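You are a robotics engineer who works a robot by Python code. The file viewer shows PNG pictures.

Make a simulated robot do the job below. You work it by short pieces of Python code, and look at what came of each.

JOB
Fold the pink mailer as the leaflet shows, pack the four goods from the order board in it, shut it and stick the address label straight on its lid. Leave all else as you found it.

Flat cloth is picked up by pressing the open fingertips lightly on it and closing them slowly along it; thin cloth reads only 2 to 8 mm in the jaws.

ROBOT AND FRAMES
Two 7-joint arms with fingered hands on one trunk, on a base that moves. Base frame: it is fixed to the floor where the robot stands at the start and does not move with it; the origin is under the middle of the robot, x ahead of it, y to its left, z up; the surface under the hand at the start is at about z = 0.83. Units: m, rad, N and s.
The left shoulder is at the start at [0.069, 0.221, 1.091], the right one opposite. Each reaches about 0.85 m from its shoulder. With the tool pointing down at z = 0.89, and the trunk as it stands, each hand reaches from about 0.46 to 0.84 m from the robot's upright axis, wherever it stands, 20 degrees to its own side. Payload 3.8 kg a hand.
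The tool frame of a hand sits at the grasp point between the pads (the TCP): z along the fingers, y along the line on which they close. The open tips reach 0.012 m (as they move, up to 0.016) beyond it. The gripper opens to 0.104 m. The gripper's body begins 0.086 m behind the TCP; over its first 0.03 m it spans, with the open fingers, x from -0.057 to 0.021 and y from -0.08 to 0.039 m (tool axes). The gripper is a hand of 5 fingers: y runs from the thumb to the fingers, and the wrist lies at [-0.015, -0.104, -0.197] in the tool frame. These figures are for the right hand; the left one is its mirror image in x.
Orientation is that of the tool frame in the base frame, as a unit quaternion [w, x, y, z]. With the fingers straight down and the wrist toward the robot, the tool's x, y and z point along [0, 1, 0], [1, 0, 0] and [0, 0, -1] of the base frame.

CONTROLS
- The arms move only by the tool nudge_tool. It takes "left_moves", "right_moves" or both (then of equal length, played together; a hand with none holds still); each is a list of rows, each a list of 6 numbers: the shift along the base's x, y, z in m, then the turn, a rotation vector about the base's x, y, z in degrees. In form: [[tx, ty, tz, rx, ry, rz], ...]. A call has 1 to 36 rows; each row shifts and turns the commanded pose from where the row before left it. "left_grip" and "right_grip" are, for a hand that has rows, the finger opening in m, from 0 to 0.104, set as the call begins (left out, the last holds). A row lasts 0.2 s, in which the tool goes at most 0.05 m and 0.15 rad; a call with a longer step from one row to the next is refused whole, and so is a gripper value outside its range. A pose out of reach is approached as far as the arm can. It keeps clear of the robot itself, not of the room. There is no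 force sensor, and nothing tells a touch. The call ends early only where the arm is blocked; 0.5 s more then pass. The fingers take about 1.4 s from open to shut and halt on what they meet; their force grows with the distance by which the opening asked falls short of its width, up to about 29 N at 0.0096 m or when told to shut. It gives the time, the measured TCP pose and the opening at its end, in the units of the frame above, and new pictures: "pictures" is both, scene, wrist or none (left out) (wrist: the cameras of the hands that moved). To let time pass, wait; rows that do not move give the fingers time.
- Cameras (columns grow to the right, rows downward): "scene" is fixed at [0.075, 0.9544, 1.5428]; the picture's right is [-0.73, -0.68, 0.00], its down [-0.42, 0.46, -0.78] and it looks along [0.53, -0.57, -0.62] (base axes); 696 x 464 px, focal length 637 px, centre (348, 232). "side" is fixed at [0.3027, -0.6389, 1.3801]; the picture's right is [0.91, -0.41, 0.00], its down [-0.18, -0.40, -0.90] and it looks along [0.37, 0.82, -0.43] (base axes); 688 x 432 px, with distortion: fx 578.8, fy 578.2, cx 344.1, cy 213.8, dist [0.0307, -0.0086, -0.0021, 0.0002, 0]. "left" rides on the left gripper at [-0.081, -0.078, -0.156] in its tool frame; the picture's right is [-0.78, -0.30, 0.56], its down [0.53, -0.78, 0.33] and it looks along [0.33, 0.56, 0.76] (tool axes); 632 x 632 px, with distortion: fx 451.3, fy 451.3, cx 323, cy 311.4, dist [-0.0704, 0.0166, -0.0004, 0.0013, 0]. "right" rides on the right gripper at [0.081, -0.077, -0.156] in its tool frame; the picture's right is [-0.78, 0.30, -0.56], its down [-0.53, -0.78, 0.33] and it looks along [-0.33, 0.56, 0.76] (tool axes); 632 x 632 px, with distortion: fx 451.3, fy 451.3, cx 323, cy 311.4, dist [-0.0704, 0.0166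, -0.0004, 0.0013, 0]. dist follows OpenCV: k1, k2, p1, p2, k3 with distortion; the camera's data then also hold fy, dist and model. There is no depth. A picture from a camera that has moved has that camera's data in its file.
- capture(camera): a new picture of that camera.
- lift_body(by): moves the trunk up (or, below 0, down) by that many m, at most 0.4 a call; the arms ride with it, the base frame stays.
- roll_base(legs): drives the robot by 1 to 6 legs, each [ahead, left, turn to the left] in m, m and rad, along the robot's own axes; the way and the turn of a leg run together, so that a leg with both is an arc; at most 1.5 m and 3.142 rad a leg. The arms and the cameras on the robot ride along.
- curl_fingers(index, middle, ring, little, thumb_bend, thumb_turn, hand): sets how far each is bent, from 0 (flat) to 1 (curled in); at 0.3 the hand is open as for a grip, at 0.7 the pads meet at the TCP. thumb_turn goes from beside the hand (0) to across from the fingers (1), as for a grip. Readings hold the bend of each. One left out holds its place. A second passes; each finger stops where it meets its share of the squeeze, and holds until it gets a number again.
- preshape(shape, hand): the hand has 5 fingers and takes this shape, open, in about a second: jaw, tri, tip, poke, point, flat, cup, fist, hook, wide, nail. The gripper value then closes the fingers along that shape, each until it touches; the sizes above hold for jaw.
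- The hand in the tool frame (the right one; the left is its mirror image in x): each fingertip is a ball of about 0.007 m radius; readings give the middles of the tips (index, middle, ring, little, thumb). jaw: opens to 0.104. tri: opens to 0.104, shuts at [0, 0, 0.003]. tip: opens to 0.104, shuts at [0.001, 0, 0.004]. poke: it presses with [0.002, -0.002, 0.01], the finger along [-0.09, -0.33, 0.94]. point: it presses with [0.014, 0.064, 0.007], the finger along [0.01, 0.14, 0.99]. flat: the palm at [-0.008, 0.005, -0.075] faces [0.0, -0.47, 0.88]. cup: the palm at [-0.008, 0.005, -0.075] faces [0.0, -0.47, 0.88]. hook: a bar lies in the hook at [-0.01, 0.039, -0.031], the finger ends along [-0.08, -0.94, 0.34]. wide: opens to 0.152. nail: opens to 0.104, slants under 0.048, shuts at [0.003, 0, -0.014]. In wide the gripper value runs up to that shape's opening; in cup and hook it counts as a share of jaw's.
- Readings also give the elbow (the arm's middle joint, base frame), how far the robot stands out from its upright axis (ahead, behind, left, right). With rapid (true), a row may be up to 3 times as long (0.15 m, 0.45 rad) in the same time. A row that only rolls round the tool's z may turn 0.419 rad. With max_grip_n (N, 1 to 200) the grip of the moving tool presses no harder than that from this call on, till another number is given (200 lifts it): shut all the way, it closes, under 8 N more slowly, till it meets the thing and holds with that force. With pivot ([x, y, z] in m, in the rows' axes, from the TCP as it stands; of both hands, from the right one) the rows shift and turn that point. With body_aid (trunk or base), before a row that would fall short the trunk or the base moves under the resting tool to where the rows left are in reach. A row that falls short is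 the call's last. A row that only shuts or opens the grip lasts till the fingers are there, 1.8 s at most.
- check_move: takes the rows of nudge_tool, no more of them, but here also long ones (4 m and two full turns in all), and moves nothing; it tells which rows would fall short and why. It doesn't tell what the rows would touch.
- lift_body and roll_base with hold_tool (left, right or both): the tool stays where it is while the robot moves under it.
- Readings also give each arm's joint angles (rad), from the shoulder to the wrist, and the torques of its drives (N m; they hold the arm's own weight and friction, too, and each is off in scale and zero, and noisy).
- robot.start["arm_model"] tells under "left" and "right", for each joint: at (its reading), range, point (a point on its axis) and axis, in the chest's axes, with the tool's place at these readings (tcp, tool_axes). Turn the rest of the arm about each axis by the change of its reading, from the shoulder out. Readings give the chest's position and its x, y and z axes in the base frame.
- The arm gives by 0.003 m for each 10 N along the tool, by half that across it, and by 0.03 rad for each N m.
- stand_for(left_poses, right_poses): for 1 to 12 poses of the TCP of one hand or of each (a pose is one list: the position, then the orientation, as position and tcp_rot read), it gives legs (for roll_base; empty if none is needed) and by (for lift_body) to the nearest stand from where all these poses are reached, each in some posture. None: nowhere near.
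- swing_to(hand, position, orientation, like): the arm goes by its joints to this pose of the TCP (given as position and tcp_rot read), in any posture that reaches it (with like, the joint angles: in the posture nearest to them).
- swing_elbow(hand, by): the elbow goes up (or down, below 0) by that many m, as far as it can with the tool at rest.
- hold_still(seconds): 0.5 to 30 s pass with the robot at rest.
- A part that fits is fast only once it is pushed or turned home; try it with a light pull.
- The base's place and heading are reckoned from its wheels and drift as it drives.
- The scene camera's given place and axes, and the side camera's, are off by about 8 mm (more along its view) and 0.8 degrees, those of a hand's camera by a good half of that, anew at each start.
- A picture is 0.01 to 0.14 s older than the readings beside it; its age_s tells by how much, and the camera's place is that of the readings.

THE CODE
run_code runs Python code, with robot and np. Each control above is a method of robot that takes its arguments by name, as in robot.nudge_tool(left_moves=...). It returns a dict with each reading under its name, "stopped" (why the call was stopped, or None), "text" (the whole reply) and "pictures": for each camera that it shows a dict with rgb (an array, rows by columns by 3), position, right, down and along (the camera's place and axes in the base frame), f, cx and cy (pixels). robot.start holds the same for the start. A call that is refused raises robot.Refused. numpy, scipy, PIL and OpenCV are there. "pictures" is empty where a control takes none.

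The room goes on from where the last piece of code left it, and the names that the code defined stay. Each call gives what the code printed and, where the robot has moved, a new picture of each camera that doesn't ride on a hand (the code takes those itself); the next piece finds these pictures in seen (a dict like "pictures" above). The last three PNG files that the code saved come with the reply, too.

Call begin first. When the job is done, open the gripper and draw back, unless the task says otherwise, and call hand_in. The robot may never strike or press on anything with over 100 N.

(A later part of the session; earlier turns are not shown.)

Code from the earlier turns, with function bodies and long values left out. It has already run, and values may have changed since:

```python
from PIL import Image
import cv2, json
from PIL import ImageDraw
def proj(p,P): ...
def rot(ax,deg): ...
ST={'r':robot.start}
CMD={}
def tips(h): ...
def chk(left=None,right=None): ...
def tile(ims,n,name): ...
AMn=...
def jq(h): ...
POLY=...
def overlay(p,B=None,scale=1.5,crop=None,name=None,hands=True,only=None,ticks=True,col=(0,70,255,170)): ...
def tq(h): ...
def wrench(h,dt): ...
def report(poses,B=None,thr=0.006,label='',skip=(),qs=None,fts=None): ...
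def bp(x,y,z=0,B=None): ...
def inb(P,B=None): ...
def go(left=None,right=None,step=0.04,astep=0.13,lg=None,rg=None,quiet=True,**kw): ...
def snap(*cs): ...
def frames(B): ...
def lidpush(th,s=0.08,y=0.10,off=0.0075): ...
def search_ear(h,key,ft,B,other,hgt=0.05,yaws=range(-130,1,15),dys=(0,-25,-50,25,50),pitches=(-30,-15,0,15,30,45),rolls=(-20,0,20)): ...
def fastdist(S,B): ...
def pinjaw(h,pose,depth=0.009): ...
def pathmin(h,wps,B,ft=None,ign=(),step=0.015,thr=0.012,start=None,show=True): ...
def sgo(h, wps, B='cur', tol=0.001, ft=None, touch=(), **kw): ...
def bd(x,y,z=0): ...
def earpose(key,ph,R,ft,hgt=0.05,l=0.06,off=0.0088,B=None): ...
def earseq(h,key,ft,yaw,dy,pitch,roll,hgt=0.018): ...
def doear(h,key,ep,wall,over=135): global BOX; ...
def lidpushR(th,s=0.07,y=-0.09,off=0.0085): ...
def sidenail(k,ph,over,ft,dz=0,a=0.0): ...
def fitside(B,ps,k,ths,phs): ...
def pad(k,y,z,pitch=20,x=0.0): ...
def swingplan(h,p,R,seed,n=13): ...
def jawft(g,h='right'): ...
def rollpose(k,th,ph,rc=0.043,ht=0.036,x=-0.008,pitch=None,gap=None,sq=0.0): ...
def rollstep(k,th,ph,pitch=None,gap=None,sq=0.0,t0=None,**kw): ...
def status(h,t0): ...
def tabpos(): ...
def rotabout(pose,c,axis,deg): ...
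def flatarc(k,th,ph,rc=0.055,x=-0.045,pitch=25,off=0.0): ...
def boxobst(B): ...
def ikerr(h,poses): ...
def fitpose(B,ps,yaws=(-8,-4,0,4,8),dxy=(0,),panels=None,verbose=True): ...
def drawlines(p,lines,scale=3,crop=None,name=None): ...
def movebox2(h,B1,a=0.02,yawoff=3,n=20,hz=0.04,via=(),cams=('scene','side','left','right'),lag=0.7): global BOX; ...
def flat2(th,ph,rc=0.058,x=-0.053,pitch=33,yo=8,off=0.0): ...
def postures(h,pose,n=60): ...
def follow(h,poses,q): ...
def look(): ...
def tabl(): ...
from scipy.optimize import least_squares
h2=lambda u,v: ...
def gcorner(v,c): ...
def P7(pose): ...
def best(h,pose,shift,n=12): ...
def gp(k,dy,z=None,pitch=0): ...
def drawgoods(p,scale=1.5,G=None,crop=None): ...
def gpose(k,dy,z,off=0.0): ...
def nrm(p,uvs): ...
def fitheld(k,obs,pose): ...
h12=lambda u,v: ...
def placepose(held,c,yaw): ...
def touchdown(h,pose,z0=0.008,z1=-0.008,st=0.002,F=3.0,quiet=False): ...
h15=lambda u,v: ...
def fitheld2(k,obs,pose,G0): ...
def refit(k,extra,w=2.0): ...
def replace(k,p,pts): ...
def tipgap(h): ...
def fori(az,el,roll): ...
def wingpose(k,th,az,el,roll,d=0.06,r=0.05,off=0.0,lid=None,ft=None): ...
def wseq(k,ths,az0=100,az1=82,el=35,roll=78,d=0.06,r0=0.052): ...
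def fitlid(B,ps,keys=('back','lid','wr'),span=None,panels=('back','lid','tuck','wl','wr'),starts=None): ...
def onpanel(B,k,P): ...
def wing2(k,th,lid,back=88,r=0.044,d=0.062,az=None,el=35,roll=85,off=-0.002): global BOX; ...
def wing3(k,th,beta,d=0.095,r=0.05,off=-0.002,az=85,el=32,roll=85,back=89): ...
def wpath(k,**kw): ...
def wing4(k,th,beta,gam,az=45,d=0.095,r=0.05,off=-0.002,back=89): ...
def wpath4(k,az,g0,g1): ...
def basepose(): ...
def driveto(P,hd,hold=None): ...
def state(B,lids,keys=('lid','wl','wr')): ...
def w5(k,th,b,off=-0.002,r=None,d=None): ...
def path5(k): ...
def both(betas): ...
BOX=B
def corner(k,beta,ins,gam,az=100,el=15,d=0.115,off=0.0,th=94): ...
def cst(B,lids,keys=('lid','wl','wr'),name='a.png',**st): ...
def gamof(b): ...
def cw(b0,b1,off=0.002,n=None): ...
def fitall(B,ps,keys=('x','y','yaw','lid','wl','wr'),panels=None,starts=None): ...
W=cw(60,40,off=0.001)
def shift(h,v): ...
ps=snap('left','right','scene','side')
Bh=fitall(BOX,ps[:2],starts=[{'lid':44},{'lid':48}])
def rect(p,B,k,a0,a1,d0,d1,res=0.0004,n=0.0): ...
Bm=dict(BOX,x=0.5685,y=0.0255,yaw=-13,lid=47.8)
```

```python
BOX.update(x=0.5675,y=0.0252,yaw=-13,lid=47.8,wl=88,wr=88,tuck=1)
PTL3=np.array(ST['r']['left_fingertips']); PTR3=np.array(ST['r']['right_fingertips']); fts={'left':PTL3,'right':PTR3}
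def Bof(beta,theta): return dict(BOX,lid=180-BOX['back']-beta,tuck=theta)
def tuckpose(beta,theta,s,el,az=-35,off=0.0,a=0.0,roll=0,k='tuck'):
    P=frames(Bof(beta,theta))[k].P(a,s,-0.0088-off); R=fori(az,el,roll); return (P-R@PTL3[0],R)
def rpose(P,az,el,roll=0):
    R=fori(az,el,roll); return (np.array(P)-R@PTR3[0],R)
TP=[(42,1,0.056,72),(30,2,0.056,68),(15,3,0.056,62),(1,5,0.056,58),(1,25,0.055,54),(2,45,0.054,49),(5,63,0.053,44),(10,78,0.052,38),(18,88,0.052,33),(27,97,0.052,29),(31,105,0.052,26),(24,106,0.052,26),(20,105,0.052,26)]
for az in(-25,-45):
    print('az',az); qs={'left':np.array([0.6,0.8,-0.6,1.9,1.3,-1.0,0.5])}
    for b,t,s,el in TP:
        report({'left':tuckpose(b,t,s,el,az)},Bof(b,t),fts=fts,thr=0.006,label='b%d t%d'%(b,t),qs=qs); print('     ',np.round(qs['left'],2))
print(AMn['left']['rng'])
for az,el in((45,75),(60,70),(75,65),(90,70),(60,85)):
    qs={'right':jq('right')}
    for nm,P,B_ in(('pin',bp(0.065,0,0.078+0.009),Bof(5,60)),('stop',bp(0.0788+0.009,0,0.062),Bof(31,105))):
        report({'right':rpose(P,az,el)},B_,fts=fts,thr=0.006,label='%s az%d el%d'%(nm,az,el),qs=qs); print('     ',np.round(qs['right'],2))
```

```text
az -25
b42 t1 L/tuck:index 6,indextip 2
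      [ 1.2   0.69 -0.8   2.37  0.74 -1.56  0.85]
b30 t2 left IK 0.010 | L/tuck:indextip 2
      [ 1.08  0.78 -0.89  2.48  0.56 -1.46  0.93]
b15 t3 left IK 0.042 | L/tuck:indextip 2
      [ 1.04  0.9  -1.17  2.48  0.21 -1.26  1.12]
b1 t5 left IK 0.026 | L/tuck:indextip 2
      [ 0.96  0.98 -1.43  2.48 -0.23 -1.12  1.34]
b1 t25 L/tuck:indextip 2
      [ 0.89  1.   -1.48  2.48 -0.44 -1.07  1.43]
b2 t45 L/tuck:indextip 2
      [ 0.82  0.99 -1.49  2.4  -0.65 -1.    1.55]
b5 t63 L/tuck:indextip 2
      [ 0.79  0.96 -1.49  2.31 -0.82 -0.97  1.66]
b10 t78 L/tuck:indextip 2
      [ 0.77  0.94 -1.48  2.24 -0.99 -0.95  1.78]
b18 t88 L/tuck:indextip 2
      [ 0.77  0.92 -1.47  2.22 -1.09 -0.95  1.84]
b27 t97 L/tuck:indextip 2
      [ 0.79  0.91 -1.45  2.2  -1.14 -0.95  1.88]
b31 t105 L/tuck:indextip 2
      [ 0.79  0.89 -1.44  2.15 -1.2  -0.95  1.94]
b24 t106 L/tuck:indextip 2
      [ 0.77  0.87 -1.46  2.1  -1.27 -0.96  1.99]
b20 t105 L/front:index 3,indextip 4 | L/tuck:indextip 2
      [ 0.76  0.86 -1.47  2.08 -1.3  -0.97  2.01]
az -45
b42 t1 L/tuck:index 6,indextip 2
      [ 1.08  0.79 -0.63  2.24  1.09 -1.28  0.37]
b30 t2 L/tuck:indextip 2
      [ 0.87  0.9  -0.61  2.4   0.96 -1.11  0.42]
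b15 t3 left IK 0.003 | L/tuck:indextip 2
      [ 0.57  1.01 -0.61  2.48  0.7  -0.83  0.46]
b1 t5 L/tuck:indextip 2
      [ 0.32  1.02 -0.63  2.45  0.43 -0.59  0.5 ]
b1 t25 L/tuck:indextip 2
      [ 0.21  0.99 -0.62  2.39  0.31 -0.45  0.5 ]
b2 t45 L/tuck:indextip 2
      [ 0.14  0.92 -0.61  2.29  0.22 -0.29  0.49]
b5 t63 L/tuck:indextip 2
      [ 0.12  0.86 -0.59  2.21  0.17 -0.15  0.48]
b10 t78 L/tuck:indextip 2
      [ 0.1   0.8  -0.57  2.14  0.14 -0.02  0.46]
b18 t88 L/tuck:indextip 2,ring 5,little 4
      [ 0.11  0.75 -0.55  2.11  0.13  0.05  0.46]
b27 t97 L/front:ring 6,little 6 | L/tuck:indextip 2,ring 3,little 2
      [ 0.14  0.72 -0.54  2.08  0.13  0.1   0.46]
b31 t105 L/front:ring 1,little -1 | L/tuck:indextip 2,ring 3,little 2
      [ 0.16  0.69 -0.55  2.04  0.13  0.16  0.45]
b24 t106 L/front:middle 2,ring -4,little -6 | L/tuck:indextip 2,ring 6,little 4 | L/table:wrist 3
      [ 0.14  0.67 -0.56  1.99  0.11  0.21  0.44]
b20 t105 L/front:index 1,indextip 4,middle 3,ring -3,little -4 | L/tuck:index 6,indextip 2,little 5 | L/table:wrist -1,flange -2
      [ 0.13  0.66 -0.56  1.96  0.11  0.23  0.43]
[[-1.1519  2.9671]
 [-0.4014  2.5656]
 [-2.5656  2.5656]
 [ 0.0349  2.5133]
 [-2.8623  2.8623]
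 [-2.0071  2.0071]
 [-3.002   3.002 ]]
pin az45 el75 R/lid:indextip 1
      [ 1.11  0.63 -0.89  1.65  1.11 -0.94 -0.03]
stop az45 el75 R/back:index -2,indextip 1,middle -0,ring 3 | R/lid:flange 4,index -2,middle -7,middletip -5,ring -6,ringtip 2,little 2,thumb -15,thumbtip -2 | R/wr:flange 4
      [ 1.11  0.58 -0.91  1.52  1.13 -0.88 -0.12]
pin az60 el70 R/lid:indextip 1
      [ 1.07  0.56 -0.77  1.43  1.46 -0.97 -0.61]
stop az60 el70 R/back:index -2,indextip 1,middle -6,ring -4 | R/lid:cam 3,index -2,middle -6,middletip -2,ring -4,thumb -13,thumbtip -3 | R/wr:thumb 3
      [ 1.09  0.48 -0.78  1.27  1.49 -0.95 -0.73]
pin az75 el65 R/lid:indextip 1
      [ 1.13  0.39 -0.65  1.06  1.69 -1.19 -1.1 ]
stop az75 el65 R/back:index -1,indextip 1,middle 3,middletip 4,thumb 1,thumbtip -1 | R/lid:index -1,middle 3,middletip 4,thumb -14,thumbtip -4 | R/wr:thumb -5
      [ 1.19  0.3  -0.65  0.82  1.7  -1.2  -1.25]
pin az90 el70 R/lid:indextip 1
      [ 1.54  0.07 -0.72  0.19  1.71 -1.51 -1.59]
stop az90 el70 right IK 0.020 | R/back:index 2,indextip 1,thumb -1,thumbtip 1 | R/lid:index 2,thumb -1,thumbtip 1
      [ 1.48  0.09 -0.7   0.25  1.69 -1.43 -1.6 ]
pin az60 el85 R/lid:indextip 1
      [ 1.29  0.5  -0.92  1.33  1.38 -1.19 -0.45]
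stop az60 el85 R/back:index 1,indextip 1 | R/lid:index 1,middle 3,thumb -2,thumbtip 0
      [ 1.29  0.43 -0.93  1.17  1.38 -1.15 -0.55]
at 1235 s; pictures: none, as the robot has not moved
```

```python
AZT=-42
Lh=tuckpose(42,1,0.056,72,AZT,off=0.035)
La=shift('left',[0,0,0.13])
Lb=(Lh[0]+0.09*bd(0,1,0)+np.array([0,0,0.03]),Lh[1])
pathmin('left',[La,Lb,Lh],BOX,PTL3,thr=0.02); print(chk(left=[La,Lb,Lh])[:300])
TP=[(42,1,0.056,72,-42),(30,2,0.056,68,-44),(15,3,0.056,62,-47),(1,5,0.056,58,-46),(1,25,0.055,55,-42),(2,45,0.054,52,-38),(5,63,0.053,49,-34),(10,78,0.052,46,-32),(18,88,0.051,43,-30),(27,97,0.051,41,-30),(31,105,0.050,40,-30),(24,106,0.050,40,-30),(20,105,0.050,40,-30)]
qs={'left':np.array([1.08,0.79,-0.63,2.24,1.09,-1.28,0.37])}
for b,t,s,el,az in TP:
    report({'left':tuckpose(b,t,s,el,az)},Bof(b,t),fts=fts,thr=0.008,label='b%d t%d'%(b,t),qs=qs); print('     ',np.round(qs['left'],2))
print(chk(left=[La,Lb,Lh]+[tuckpose(*v) for v in TP])[:400])
```

```text
left 26 steps; {}
every row is in reach
left fingertips at the last pose, as now bent (base frame): [[0.556, 0.046, 1.087], [0.502, 0.115, 1.12], [0.508, 0.13, 1.125], [0.514, 0.141, 1.129], [0.517, 0.071, 1.108]]
b42 t1 L/tuck:index 6,indextip 2,middle 7
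      [ 1.09  0.78 -0.65  2.27  1.03 -1.31  0.45]
b30 t2 L/tuck:index 7,indextip 2,middle 7
      [ 0.88  0.9  -0.62  2.41  0.94 -1.13  0.45]
b15 t3 L/tuck:index 7,indextip 2,middle 5,ring 5
      [ 0.57  1.03 -0.6   2.47  0.76 -0.79  0.41]
b1 t5 L/tuck:index 8,indextip 2,middle 7,ring 7
      [ 0.32  1.03 -0.62  2.44  0.48 -0.58  0.46]
b1 t25 L/tuck:index 8,indextip 2
      [ 0.17  0.93 -0.59  2.42  0.24 -0.54  0.53]
b2 t45 L/tuck:index 8,indextip 2
      [ 0.05  0.81 -0.56  2.37  0.05 -0.5   0.55]
b5 t63 L/tuck:index 7,indextip 2
      [-0.02  0.68 -0.53  2.34 -0.09 -0.47  0.56]
b10 t78 L/tuck:index 7,indextip 2
      [-0.04  0.61 -0.51  2.32 -0.16 -0.44  0.56]
b18 t88 L/tuck:index 7,indextip 2
      [-0.05  0.55 -0.5   2.33 -0.21 -0.44  0.56]
b27 t97 L/tuck:index 7,indextip 2
      [ 0.    0.55 -0.49  2.33 -0.19 -0.45  0.56]
b31 t105 L/tuck:index 7,indextip 2
      [ 0.04  0.55 -0.49  2.32 -0.17 -0.45  0.57]
b24 t106 L/tuck:index 7,indextip 2
      [-0.    0.52 -0.49  2.28 -0.21 -0.39  0.57]
b20 t105 L/front:index 5,indextip 5 | L/tuck:index 6,indextip 2
      [-0.03  0.51 -0.48  2.26 -0.23 -0.35  0.57]
every row is in reach
left fingertips at the last pose, as now bent (base frame): [[0.525, 0.044, 0.918], [0.455, 0.102, 0.901], [0.455, 0.119, 0.903], [0.458, 0.131, 0.906], [0.479, 0.062, 0.912]]
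at 1235 s; pictures: scene, side
```

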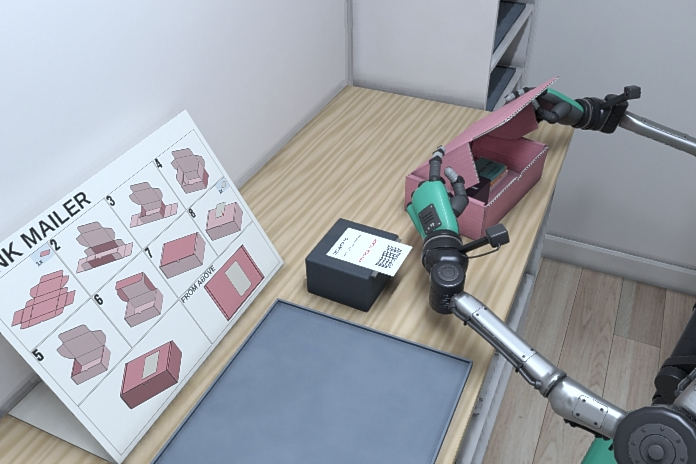

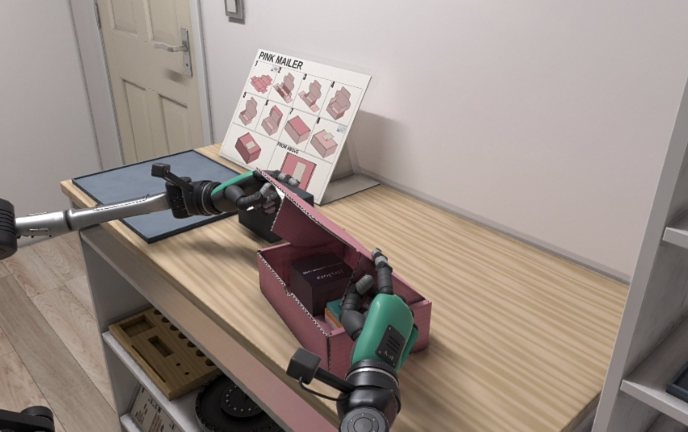

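```python
go(left=[La],step=0.025)
go(left=[Lb,Lh],step=0.03,astep=0.11)
go(left=[tuckpose(42,1,0.056,72,AZT,off=0.006)],step=0.012)
ps=snap('left','right','scene','side'); print(jq('left'))
Bh=fitall(BOX,ps[:2],starts=[{'lid':46},{'lid':48}])
tile([overlay(p,Bh,1.2) for p in ps[:2]],2,'a.png'); print(onpanel(Bh,'tuck',tips('left')[0]))
```

```text
[ 1.325  0.918 -0.883  2.257  1.115 -1.157  0.541]
{'x': 0.5684, 'y': 0.0252, 'yaw': -13.1, 'lid': 47.7, 'wl': 90.8, 'wr': 89.5} 26.2
[-0.0013  0.0575 -0.0126]
at 1241 s; pictures: scene, side, a.png
```

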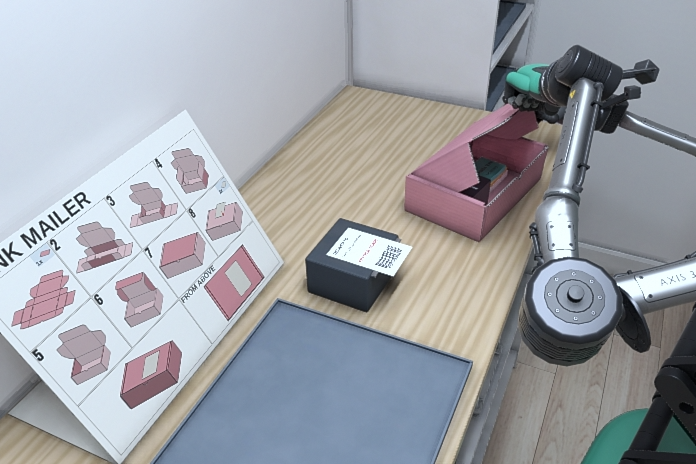

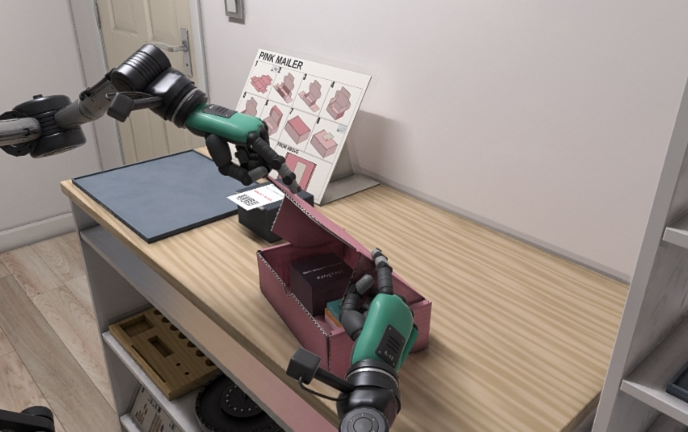

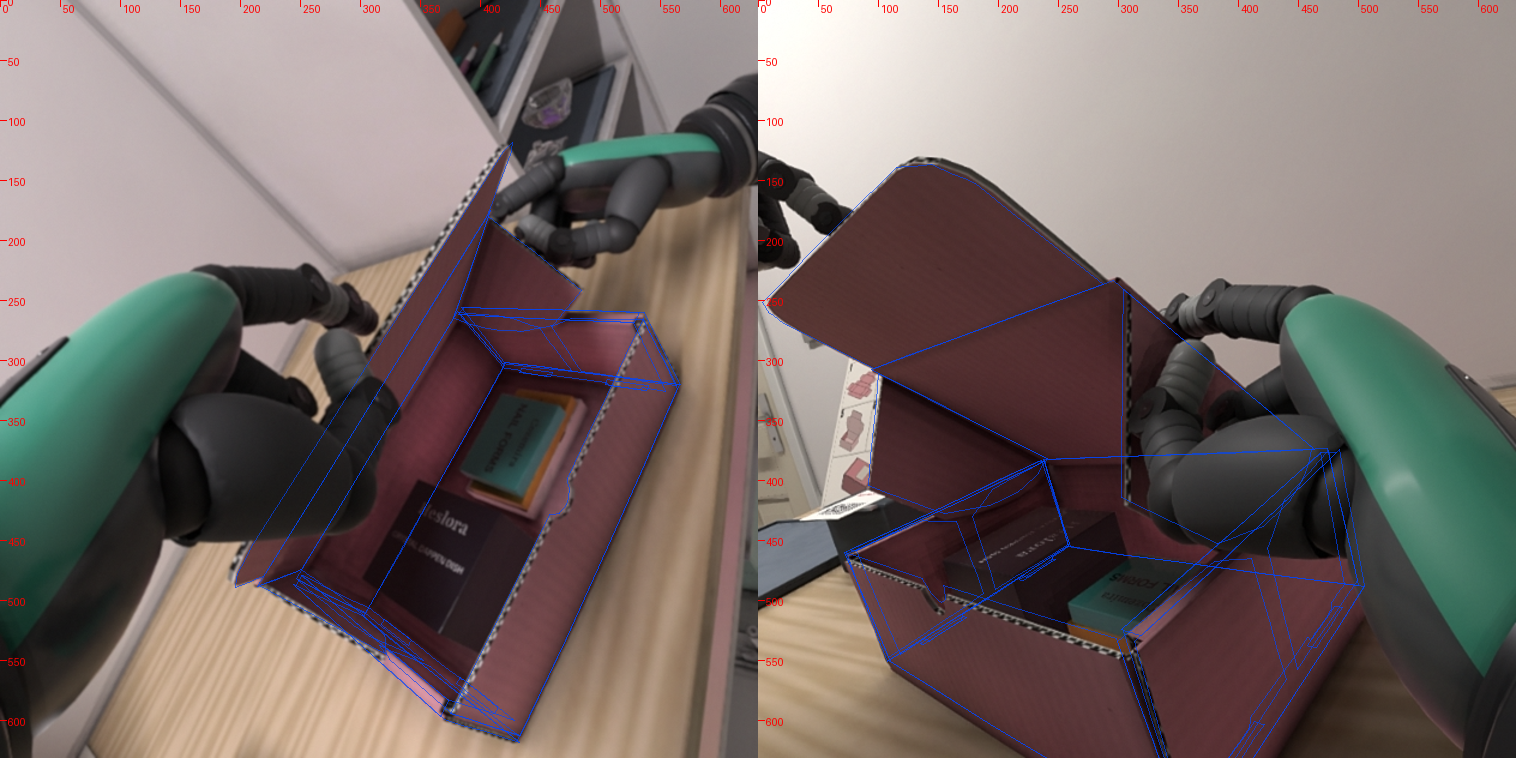

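```python
BOX.update(x=0.568)
def tp(v0,v1,n,**k): return [tuckpose(*(np.array(v0)+(np.array(v1)-np.array(v0))*u),**k) for u in np.linspace(0,1,n+1)[1:]]
go(left=[tuckpose(40,1,0.056,71,AZT)],step=0.005)
go(right=[shift('right',-0.05*bd(0,1,0)+np.array([0,0,0.01]))],step=0.012)
go(left=tp((40,1,0.056,71,-42),TP[1],3)+tp(TP[1],TP[2],4),step=0.012)
ps=snap('left','right','scene','side'); print(jq('left'))
Bh=fitall(dict(BOX,lid=75,tuck=3),ps[:2],keys=('x','y','yaw','lid','tuck'),starts=[{'lid':75},{'lid':71,'tuck':10}])
tile([overlay(p,Bh,1.2) for p in ps[:2]],2,'a.png'); print(onpanel(Bh,'tuck',tips('left')[0]))
```

```text
[ 0.925  1.183 -0.963  2.478  0.686 -0.668  0.649]
{'x': 0.5665, 'y': 0.0256, 'yaw': -12.9, 'lid': 73.4, 'tuck': 4.4} 23.1
[-0.0014  0.0548 -0.0058]
at 1246 s; pictures: scene, side, a.png
```

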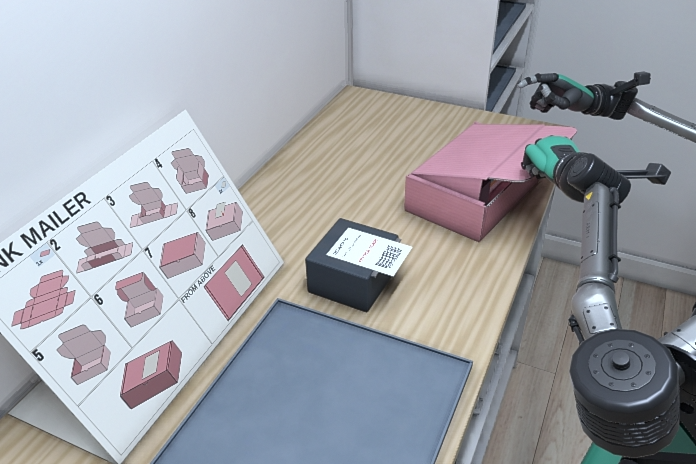

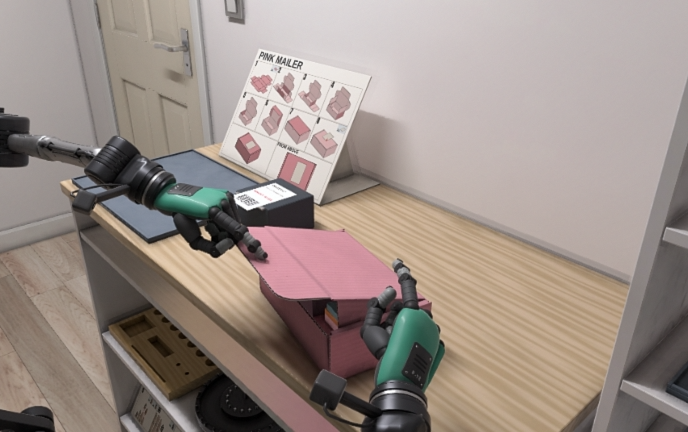

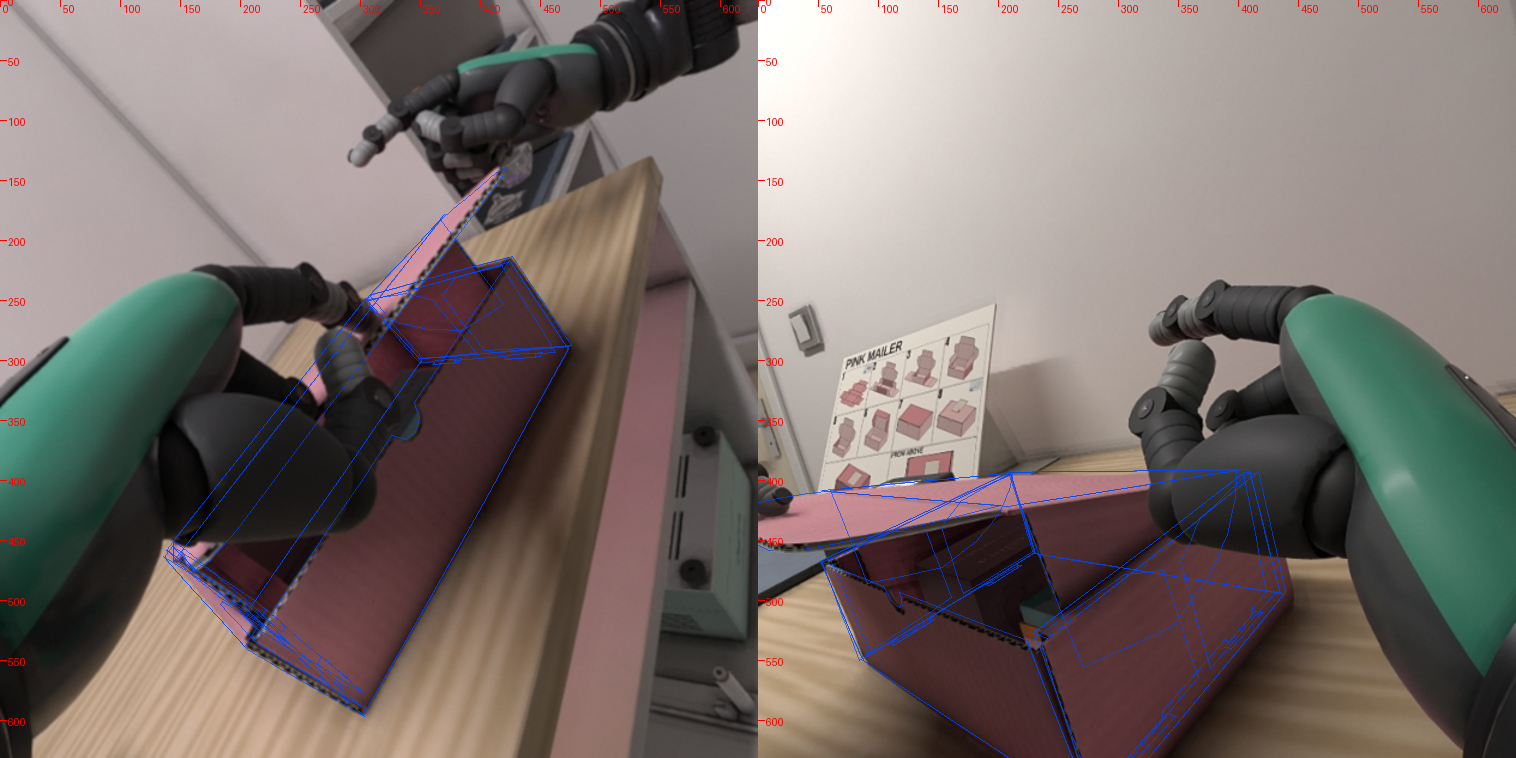

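```python
go(left=tp(TP[2],TP[3],5),step=0.012)
BOX.update(x=0.567,y=0.0255,lid=88,tuck=5)
Rh=rpose(bp(0.064,-0.005,0.078+0.05),58,80)
Ra=shift('right',[0,0,0.09])
pathmin('right',[Ra,Rh],BOX,PTR3,thr=0.02); print(chk(right=[Ra,Rh,rpose(bp(0.064,-0.005,0.078),58,80),rpose(bp(0.095,-0.005,0.1),58,86),rpose(bp(0.095,-0.005,0.066),58,86)])[:400])
```

```text
right 17 steps; {}
every row is in reach
right fingertips at the last pose, as now bent (base frame): [[0.697, 0.054, 0.903], [0.685, -0.023, 0.955], [0.697, -0.033, 0.959], [0.708, -0.038, 0.964], [0.678, 0.02, 0.935]]
at 1248 s; pictures: scene, side
```

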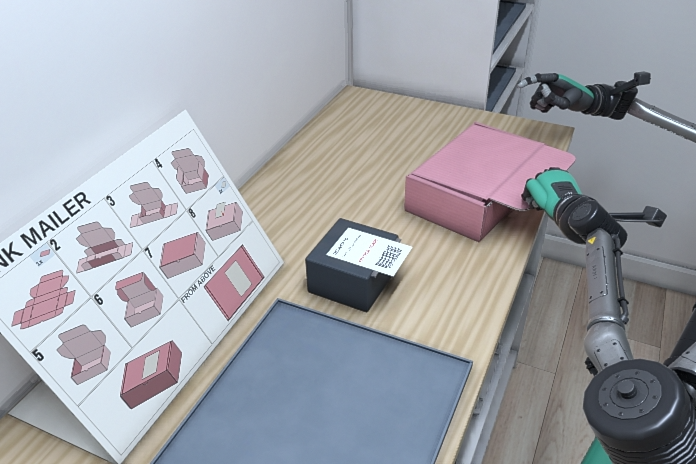

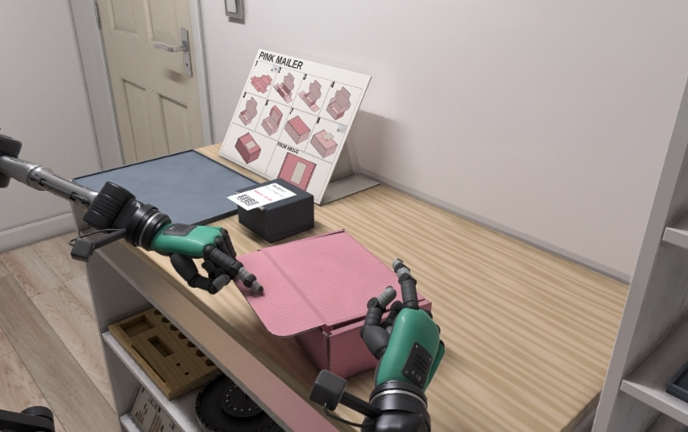

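```python
go(right=[Ra,Rh],step=0.03,astep=0.11); print(jq('right'))
ps=snap('left','right','scene','side')
Bh=fitall(BOX,ps[:2],keys=('x','y','yaw','lid','tuck'),starts=[{'lid':88},{'lid':86,'tuck':8}])
tile([overlay(p,Bh,1.2) for p in ps[:2]],2,'a.png'); print(onpanel(Bh,'tuck',tips('left')[0]),inb(tips('right')[0],Bh))
```

```text
[ 1.262  0.545 -0.836  1.431  1.375 -1.176 -0.389]
{'x': 0.5651, 'y': 0.025, 'yaw': -14.2, 'lid': 89.2, 'tuck': 9.2} 15.1
[-0.0035  0.0507 -0.0153] [ 0.0663 -0.0034  0.1281]
at 1251 s; pictures: scene, side, a.png
```

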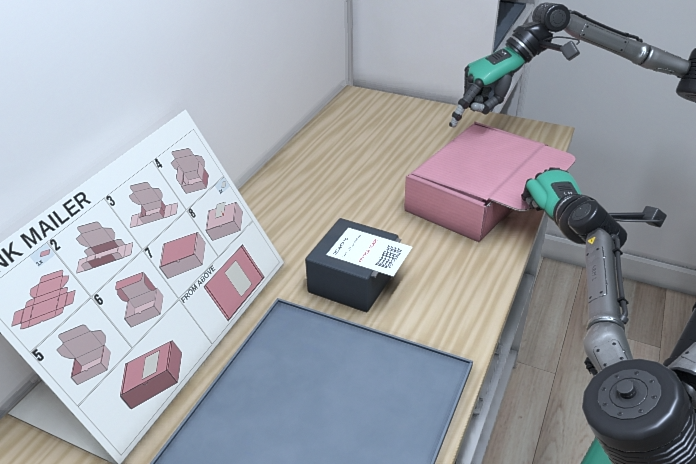

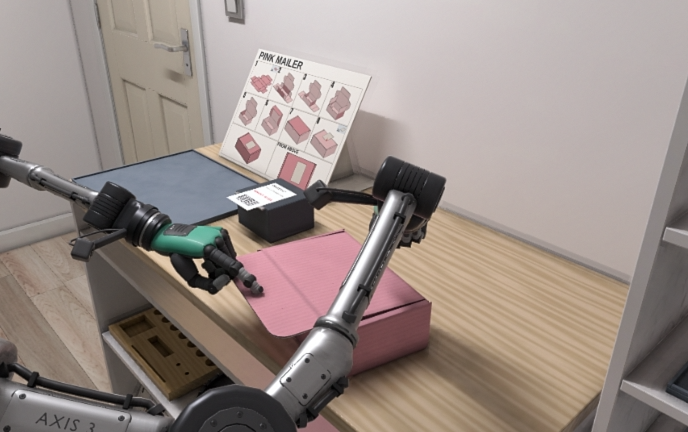

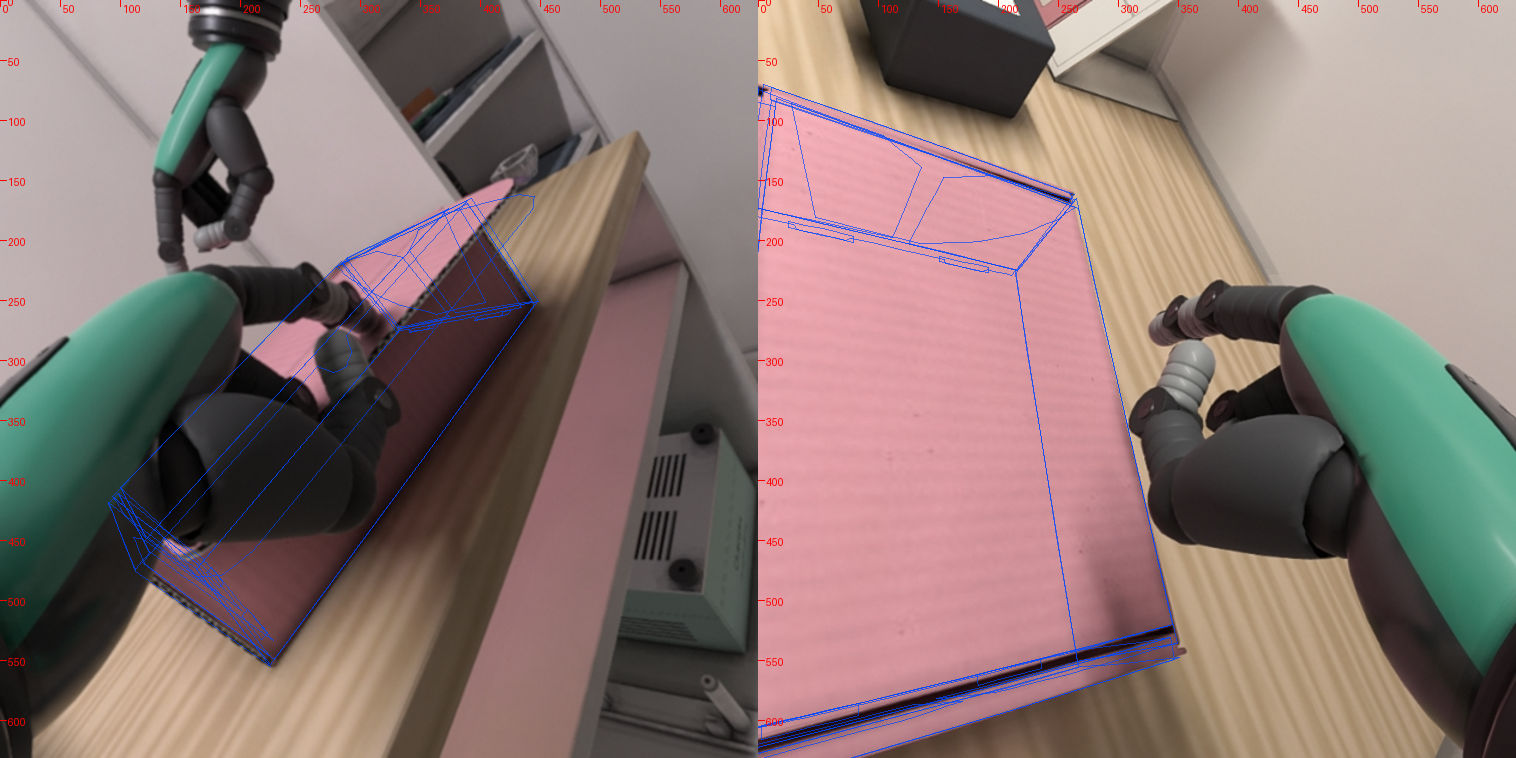

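```python
BOX.update(x=0.566,y=0.0252,yaw=-13.3)
PIN=rpose(bp(0.064,-0.003,0.078+0.0088),58,80)
zp=touchdown('right',PIN,0.008,-0.012,0.002,7.0)
tl0=tq('left')
go(left=tp(TP[3],TP[4],4)+tp(TP[4],TP[5],4),step=0.008); BOX.update(lid=87,tuck=43)
print('force left',np.round(wrench('left',tq('left')-tl0),1),jq('left'),ST['r']['left_fingertips'][0])
ps=snap('left','right','scene','side')
Bh=fitall(BOX,ps,keys=('x','y','yaw','lid','tuck'),starts=[{'lid':88,'tuck':38},{'lid':86,'tuck':45}])
tile([overlay(p,Bh,1.2) for p in ps[:2]],2,'a.png'); print(onpanel(Bh,'tuck',tips('left')[0]),inb(tips('right')[0],Bh))
```

```text
[(6, 0.2, np.float64(0.7)), (4, 0.6, np.float64(1.4)), (2, 0.6, np.float64(0.3)), (0, 0.5, np.float64(-0.8)), (-2, 0.4, np.float64(0.8)), (-4, 0.8, np.float64(-0.3)), (-6, 0.9, np.float64(1.2)), (-8, 1.7, np.float64(3.1)), (-10, 3.7, np.float64(3.0)), (-12, 5.1, np.float64(4.8))]
left at [0.4257 0.0995 0.8546] err mm [-3.5 -0.3  4.4] rot err [-1.1 -0.7 -0.4] gap 0.0368
force left [-0.7  2.2  5.6] [ 0.279  1.    -0.803  2.382 -0.246 -0.49   1.019] [-0.0164, 0.0672, -0.0021]
{'x': 0.5678, 'y': 0.0253, 'yaw': -13.6, 'lid': 88.7, 'tuck': 37.4} 31.4
[-0.0052  0.0524 -0.0141] [ 0.062  -0.001   0.0819]
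at 1259 s; pictures: scene, side, a.png
```

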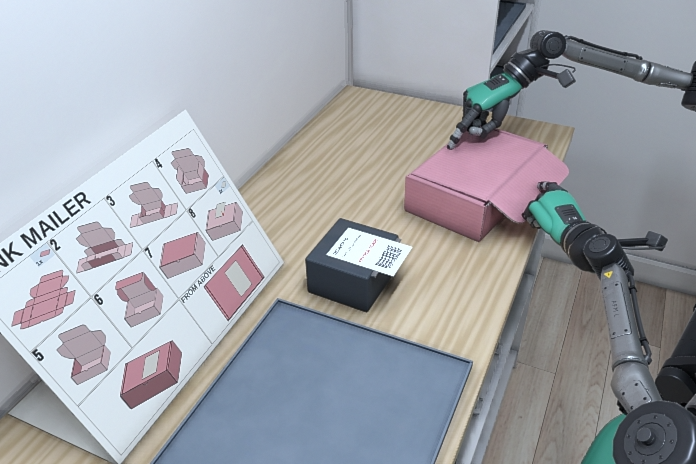

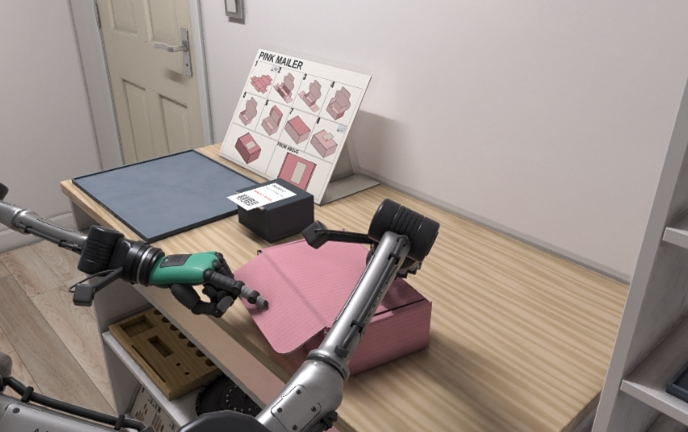

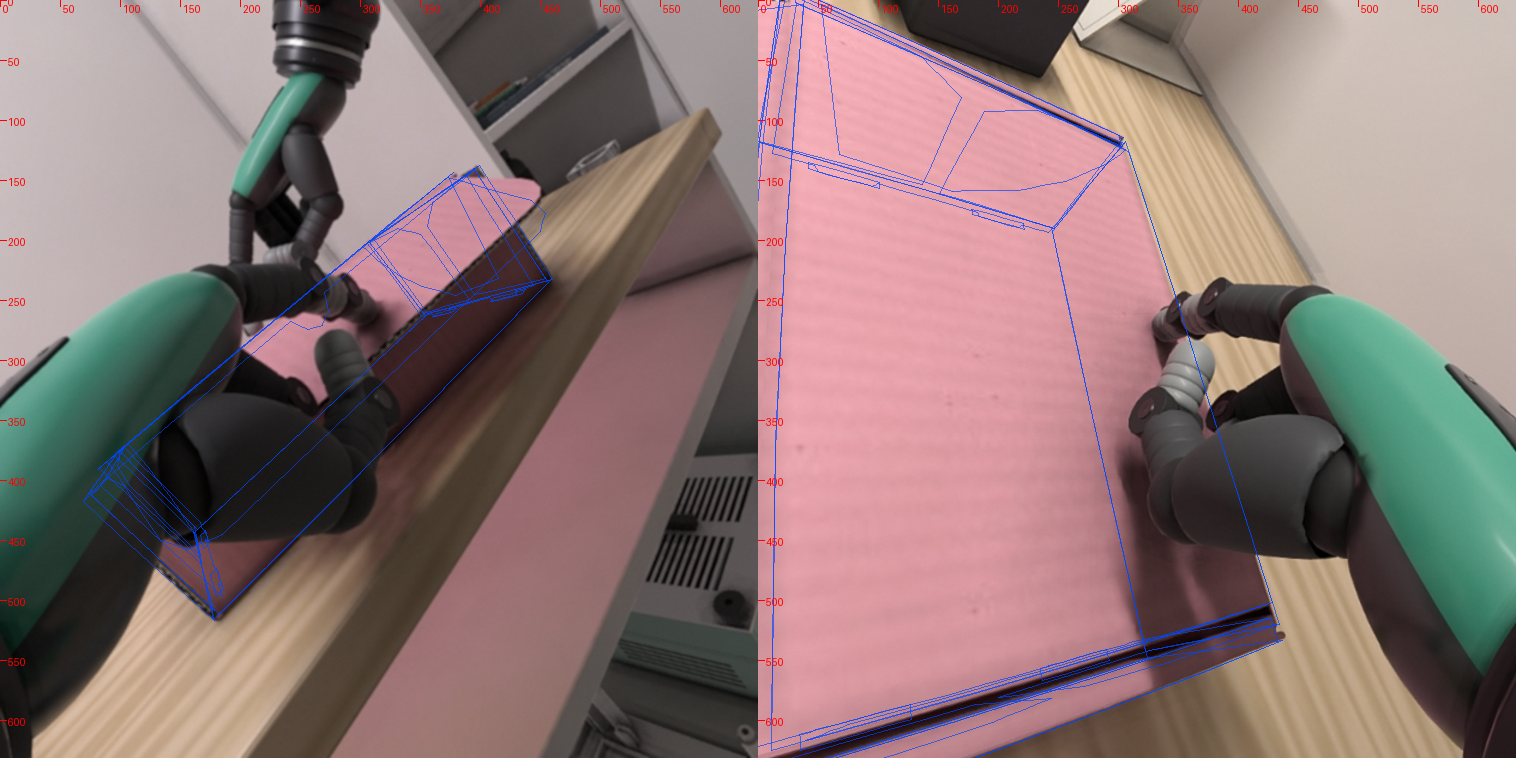

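```python
BOX.update(x=0.5672,y=0.0253,yaw=-13.4)
go(left=[tuckpose(2,33,0.054,54,-41)],step=0.005)
print('force left',np.round(wrench('left',tq('left')-tl0),1))
go(right=[rpose(bp(0.064,-0.003,0.095),58,82)],step=0.008)
STOP=lambda x,z=0.063: rpose(bp(x,-0.003,z),60,87)
go(right=[STOP(0.096,0.095),STOP(0.096)],step=0.012)
t0=tq('right'); out=[]
for x in(0.093,0.091,0.089,0.087):
    go(right=[STOP(x)]); out.append((x,np.round(inb(tips('right')[0]),4).tolist(),np.round(wrench('right',tq('right')-t0),1).tolist()))
for o in out: print(o)
ps=snap('left','right','scene','side')
Bh=fitall(dict(BOX,lid=88,tuck=28),ps,keys=('x','y','yaw','lid','tuck'),starts=[{'lid':88,'tuck':25},{'lid':86,'tuck':30}])
tile([overlay(p,Bh,1.2) for p in ps[:2]],2,'a.png'); print(onpanel(Bh,'tuck',tips('left')[0]),inb(tips('right')[0],Bh),jq('right'))
```

```text
force left [ 2.9 -6.1  0.2]
(0.093, [0.0939, -0.0035, 0.0642], [1.8, 0.6, -1.6])
(0.091, [0.0904, -0.0041, 0.0659], [0.4, 0.6, 0.3])
(0.089, [0.0886, -0.0037, 0.0664], [0.8, 0.3, -0.1])
(0.087, [0.0879, -0.0025, 0.064], [1.0, 0.3, 0.0])
{'x': 0.5686, 'y': 0.0254, 'yaw': -13.4, 'lid': 90.2, 'tuck': 14.8} 37.5
[-0.0028  0.0529 -0.0042] [ 0.0865 -0.003   0.064 ] [ 1.299  0.417 -0.911  1.175  1.344 -1.197 -0.527]
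at 1265 s; pictures: scene, side, a.png
```

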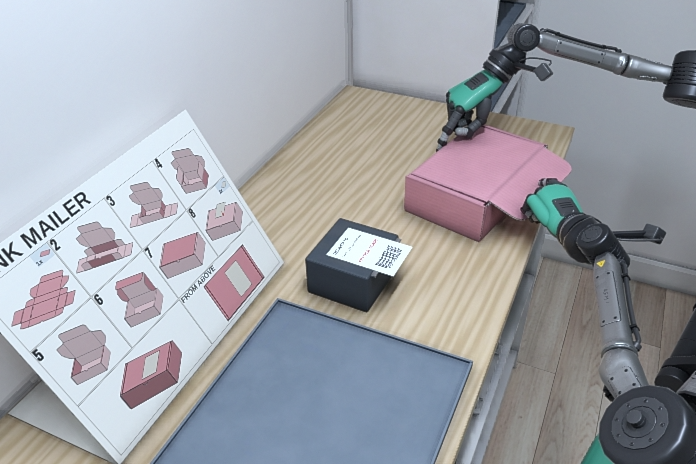

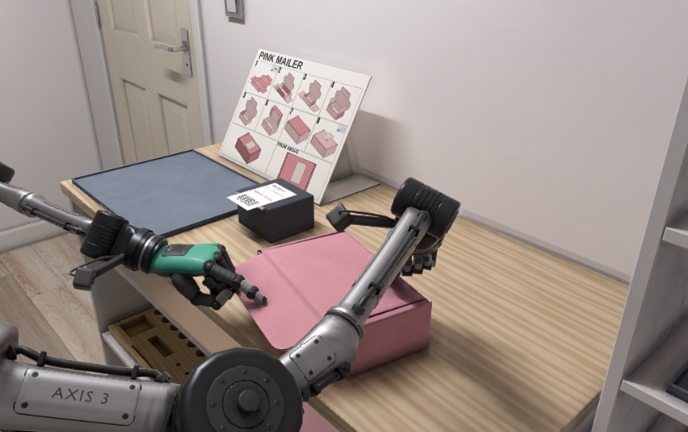

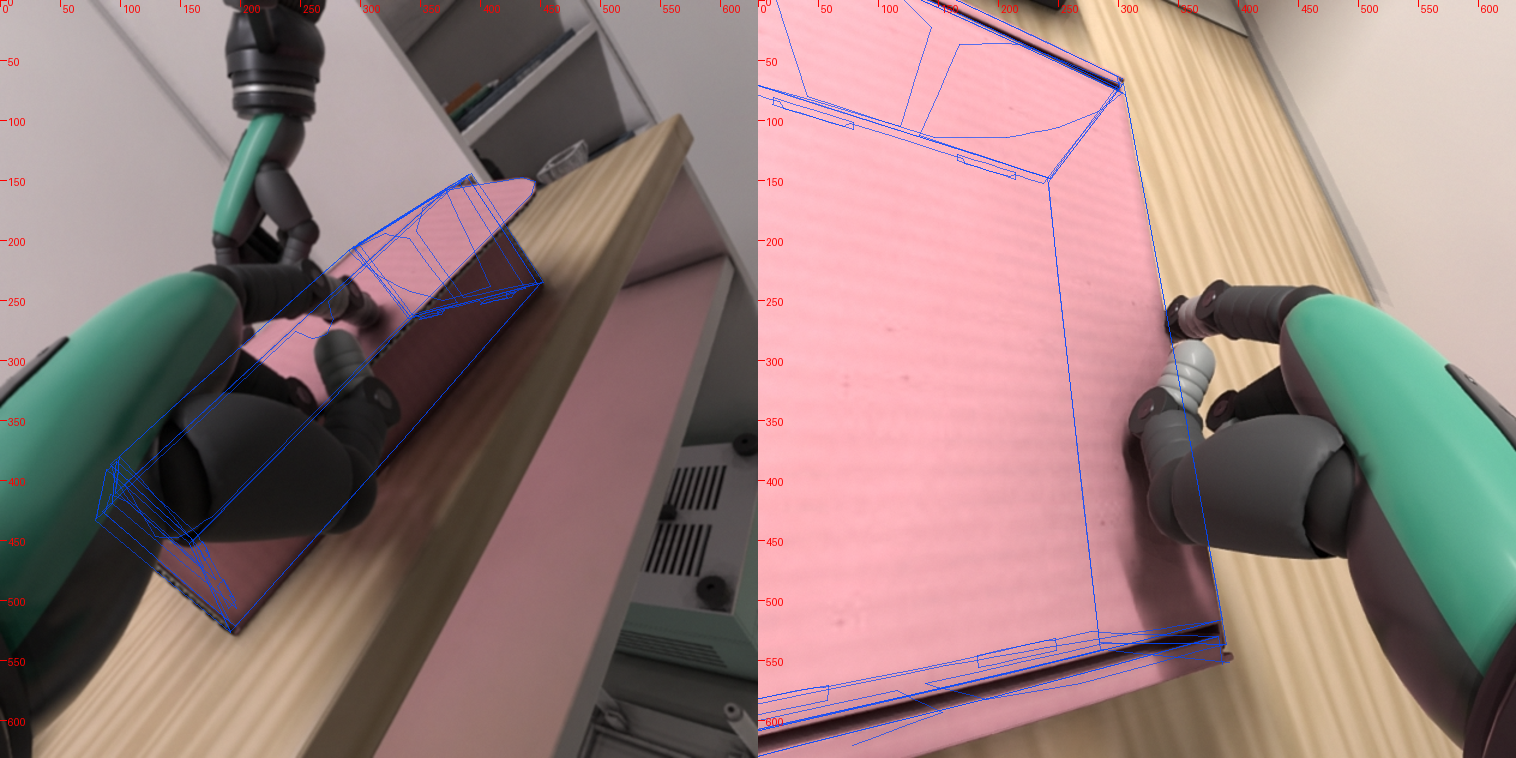

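```python
BOX.update(x=0.5680,y=0.0253,yaw=-13.4)
go(right=[STOP(0.0855)])
X0=inb(tips('right')[0])[0]; print('X0',X0)
def tiptarget(beta,theta,s,dx=0.0):
    return frames(Bof(beta,theta))['tuck'].P(0,s,-0.0085)+np.array([0,0,-0.0025])+dx*bd(1,0,0)
def solve_bt(P,s,dx=0.0):
    r=least_squares(lambda v:(inb(tiptarget(v[0],v[1],s,dx))-inb(P))[[0,2]],[10,60]); return np.round(r.x,1)
from scipy.optimize import least_squares
LAG=np.zeros(3)
def tstep(v,gain=0.8):
    global LAG
    b,t,s,el,az=v; dx=max(0,inb(tips('right')[0])[0]-0.0868)
    P=tiptarget(b,t,s,dx); R=fori(az,el,0); C=P+LAG
    go(left=[(C-R@PTL3[0],R)],step=0.006)
    T_=tips('left')[0]; lag=C-T_; lag=np.clip(lag,-0.012,0.012); LAG=(1-gain)*LAG+gain*lag
    dx=max(0,inb(tips('right')[0])[0]-0.0868)
    print('want',(round(b,1),round(t,1)),'tip',np.round(inb(T_),4),'->',solve_bt(T_,s,dx),'lag',np.round(lag@rot('z',BOX['yaw'])*1000,1),'rtip',np.round(inb(tips('right')[0]),4))
def trun(v0,v1,n):
    for u in np.linspace(0,1,n+1)[1:]: tstep(np.array(v0)+(np.array(v1)-np.array(v0))*u)
import io,contextlib
A=(2,28,0.054,54,-41); Bv=(2,45,0.054,52,-38); Cv=(5,63,0.053,49,-34)
trun(A,Bv,3); trun(Bv,Cv,3)
ps=snap('left','right','scene','side')
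Bh=fitall(dict(BOX,z=BOX['z']-0.002),ps,keys=('x','y','yaw','lid','tuck'),starts=[{'lid':85,'tuck':60},{'lid':87,'tuck':55},{'lid':83,'tuck':65}])
tile([overlay(p,Bh,1.2) for p in ps[:2]],2,'a.png'); print(onpanel(Bh,'tuck',tips('left')[0]),inb(tips('right')[0],Bh),jq('left'))
```

```text
X0 0.08697722139415828
want (np.float64(2.0), np.float64(33.7)) tip [-0.1253 -0.0044  0.0673] -> [ 3.9 32.9] lag [ 0.1  4.4 -7.5] rtip [ 0.0875 -0.0039  0.0654]
left at [0.4288 0.103  0.8526] err mm [-2.2 -1.8  5.9] rot err [-0.6 -0.7 -0.3] gap 0.0378
want (np.float64(2.0), np.float64(39.3)) tip [-0.1234 -0.0031  0.0623] -> [ 3.8 38.3] lag [  1.2   6.7 -12. ] rtip [ 0.0874 -0.0042  0.0655]
left at [0.4336 0.1032 0.8418] err mm [-0.9 -2.5  5.1] rot err [-0.6 -0.7 -0.5] gap 0.0394
want (np.float64(2.0), np.float64(45.0)) tip [-0.1189 -0.0022  0.054 ] -> [ 3.6 47.4] lag [  0.3   8.3 -12. ] rtip [ 0.0875 -0.0043  0.0655]
left at [0.4354 0.1037 0.839 ] err mm [-1.5 -2.1  5. ] rot err [-0.6 -0.8 -0.5] gap 0.0391
want (np.float64(3.0), np.float64(51.0)) tip [-0.1169 -0.      0.0522] -> [ 3.7 50.6] lag [  1.    7.9 -12. ] rtip [ 0.0875 -0.0045  0.0656]
left at [0.4378 0.1021 0.8365] err mm [-2.3 -1.8  4.1] rot err [-0.4 -0.6 -0.7] gap 0.0385
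want (np.float64(4.0), np.float64(57.0)) tip [-0.1153 -0.0008  0.0498] -> [ 3.7 54. ] lag [  3.3   8.7 -12. ] rtip [ 0.0863 -0.0043  0.0638]
want (np.float64(5.0), np.float64(63.0)) tip [-0.1098  0.0014  0.048 ] -> [ 4.4 60.8] lag [  2.8   7.1 -11.5] rtip [ 0.088  -0.0044  0.0644]
{'x': 0.571, 'y': 0.0273, 'yaw': -14.2, 'lid': 88.1, 'tuck': 54.0} 30.6
[-0.0027  0.0501 -0.0079] [ 0.0856 -0.0059  0.0664] [ 0.162  0.906 -0.735  2.302 -0.438 -0.44   1.096]
at 1270 s; pictures: scene, side, a.png
```

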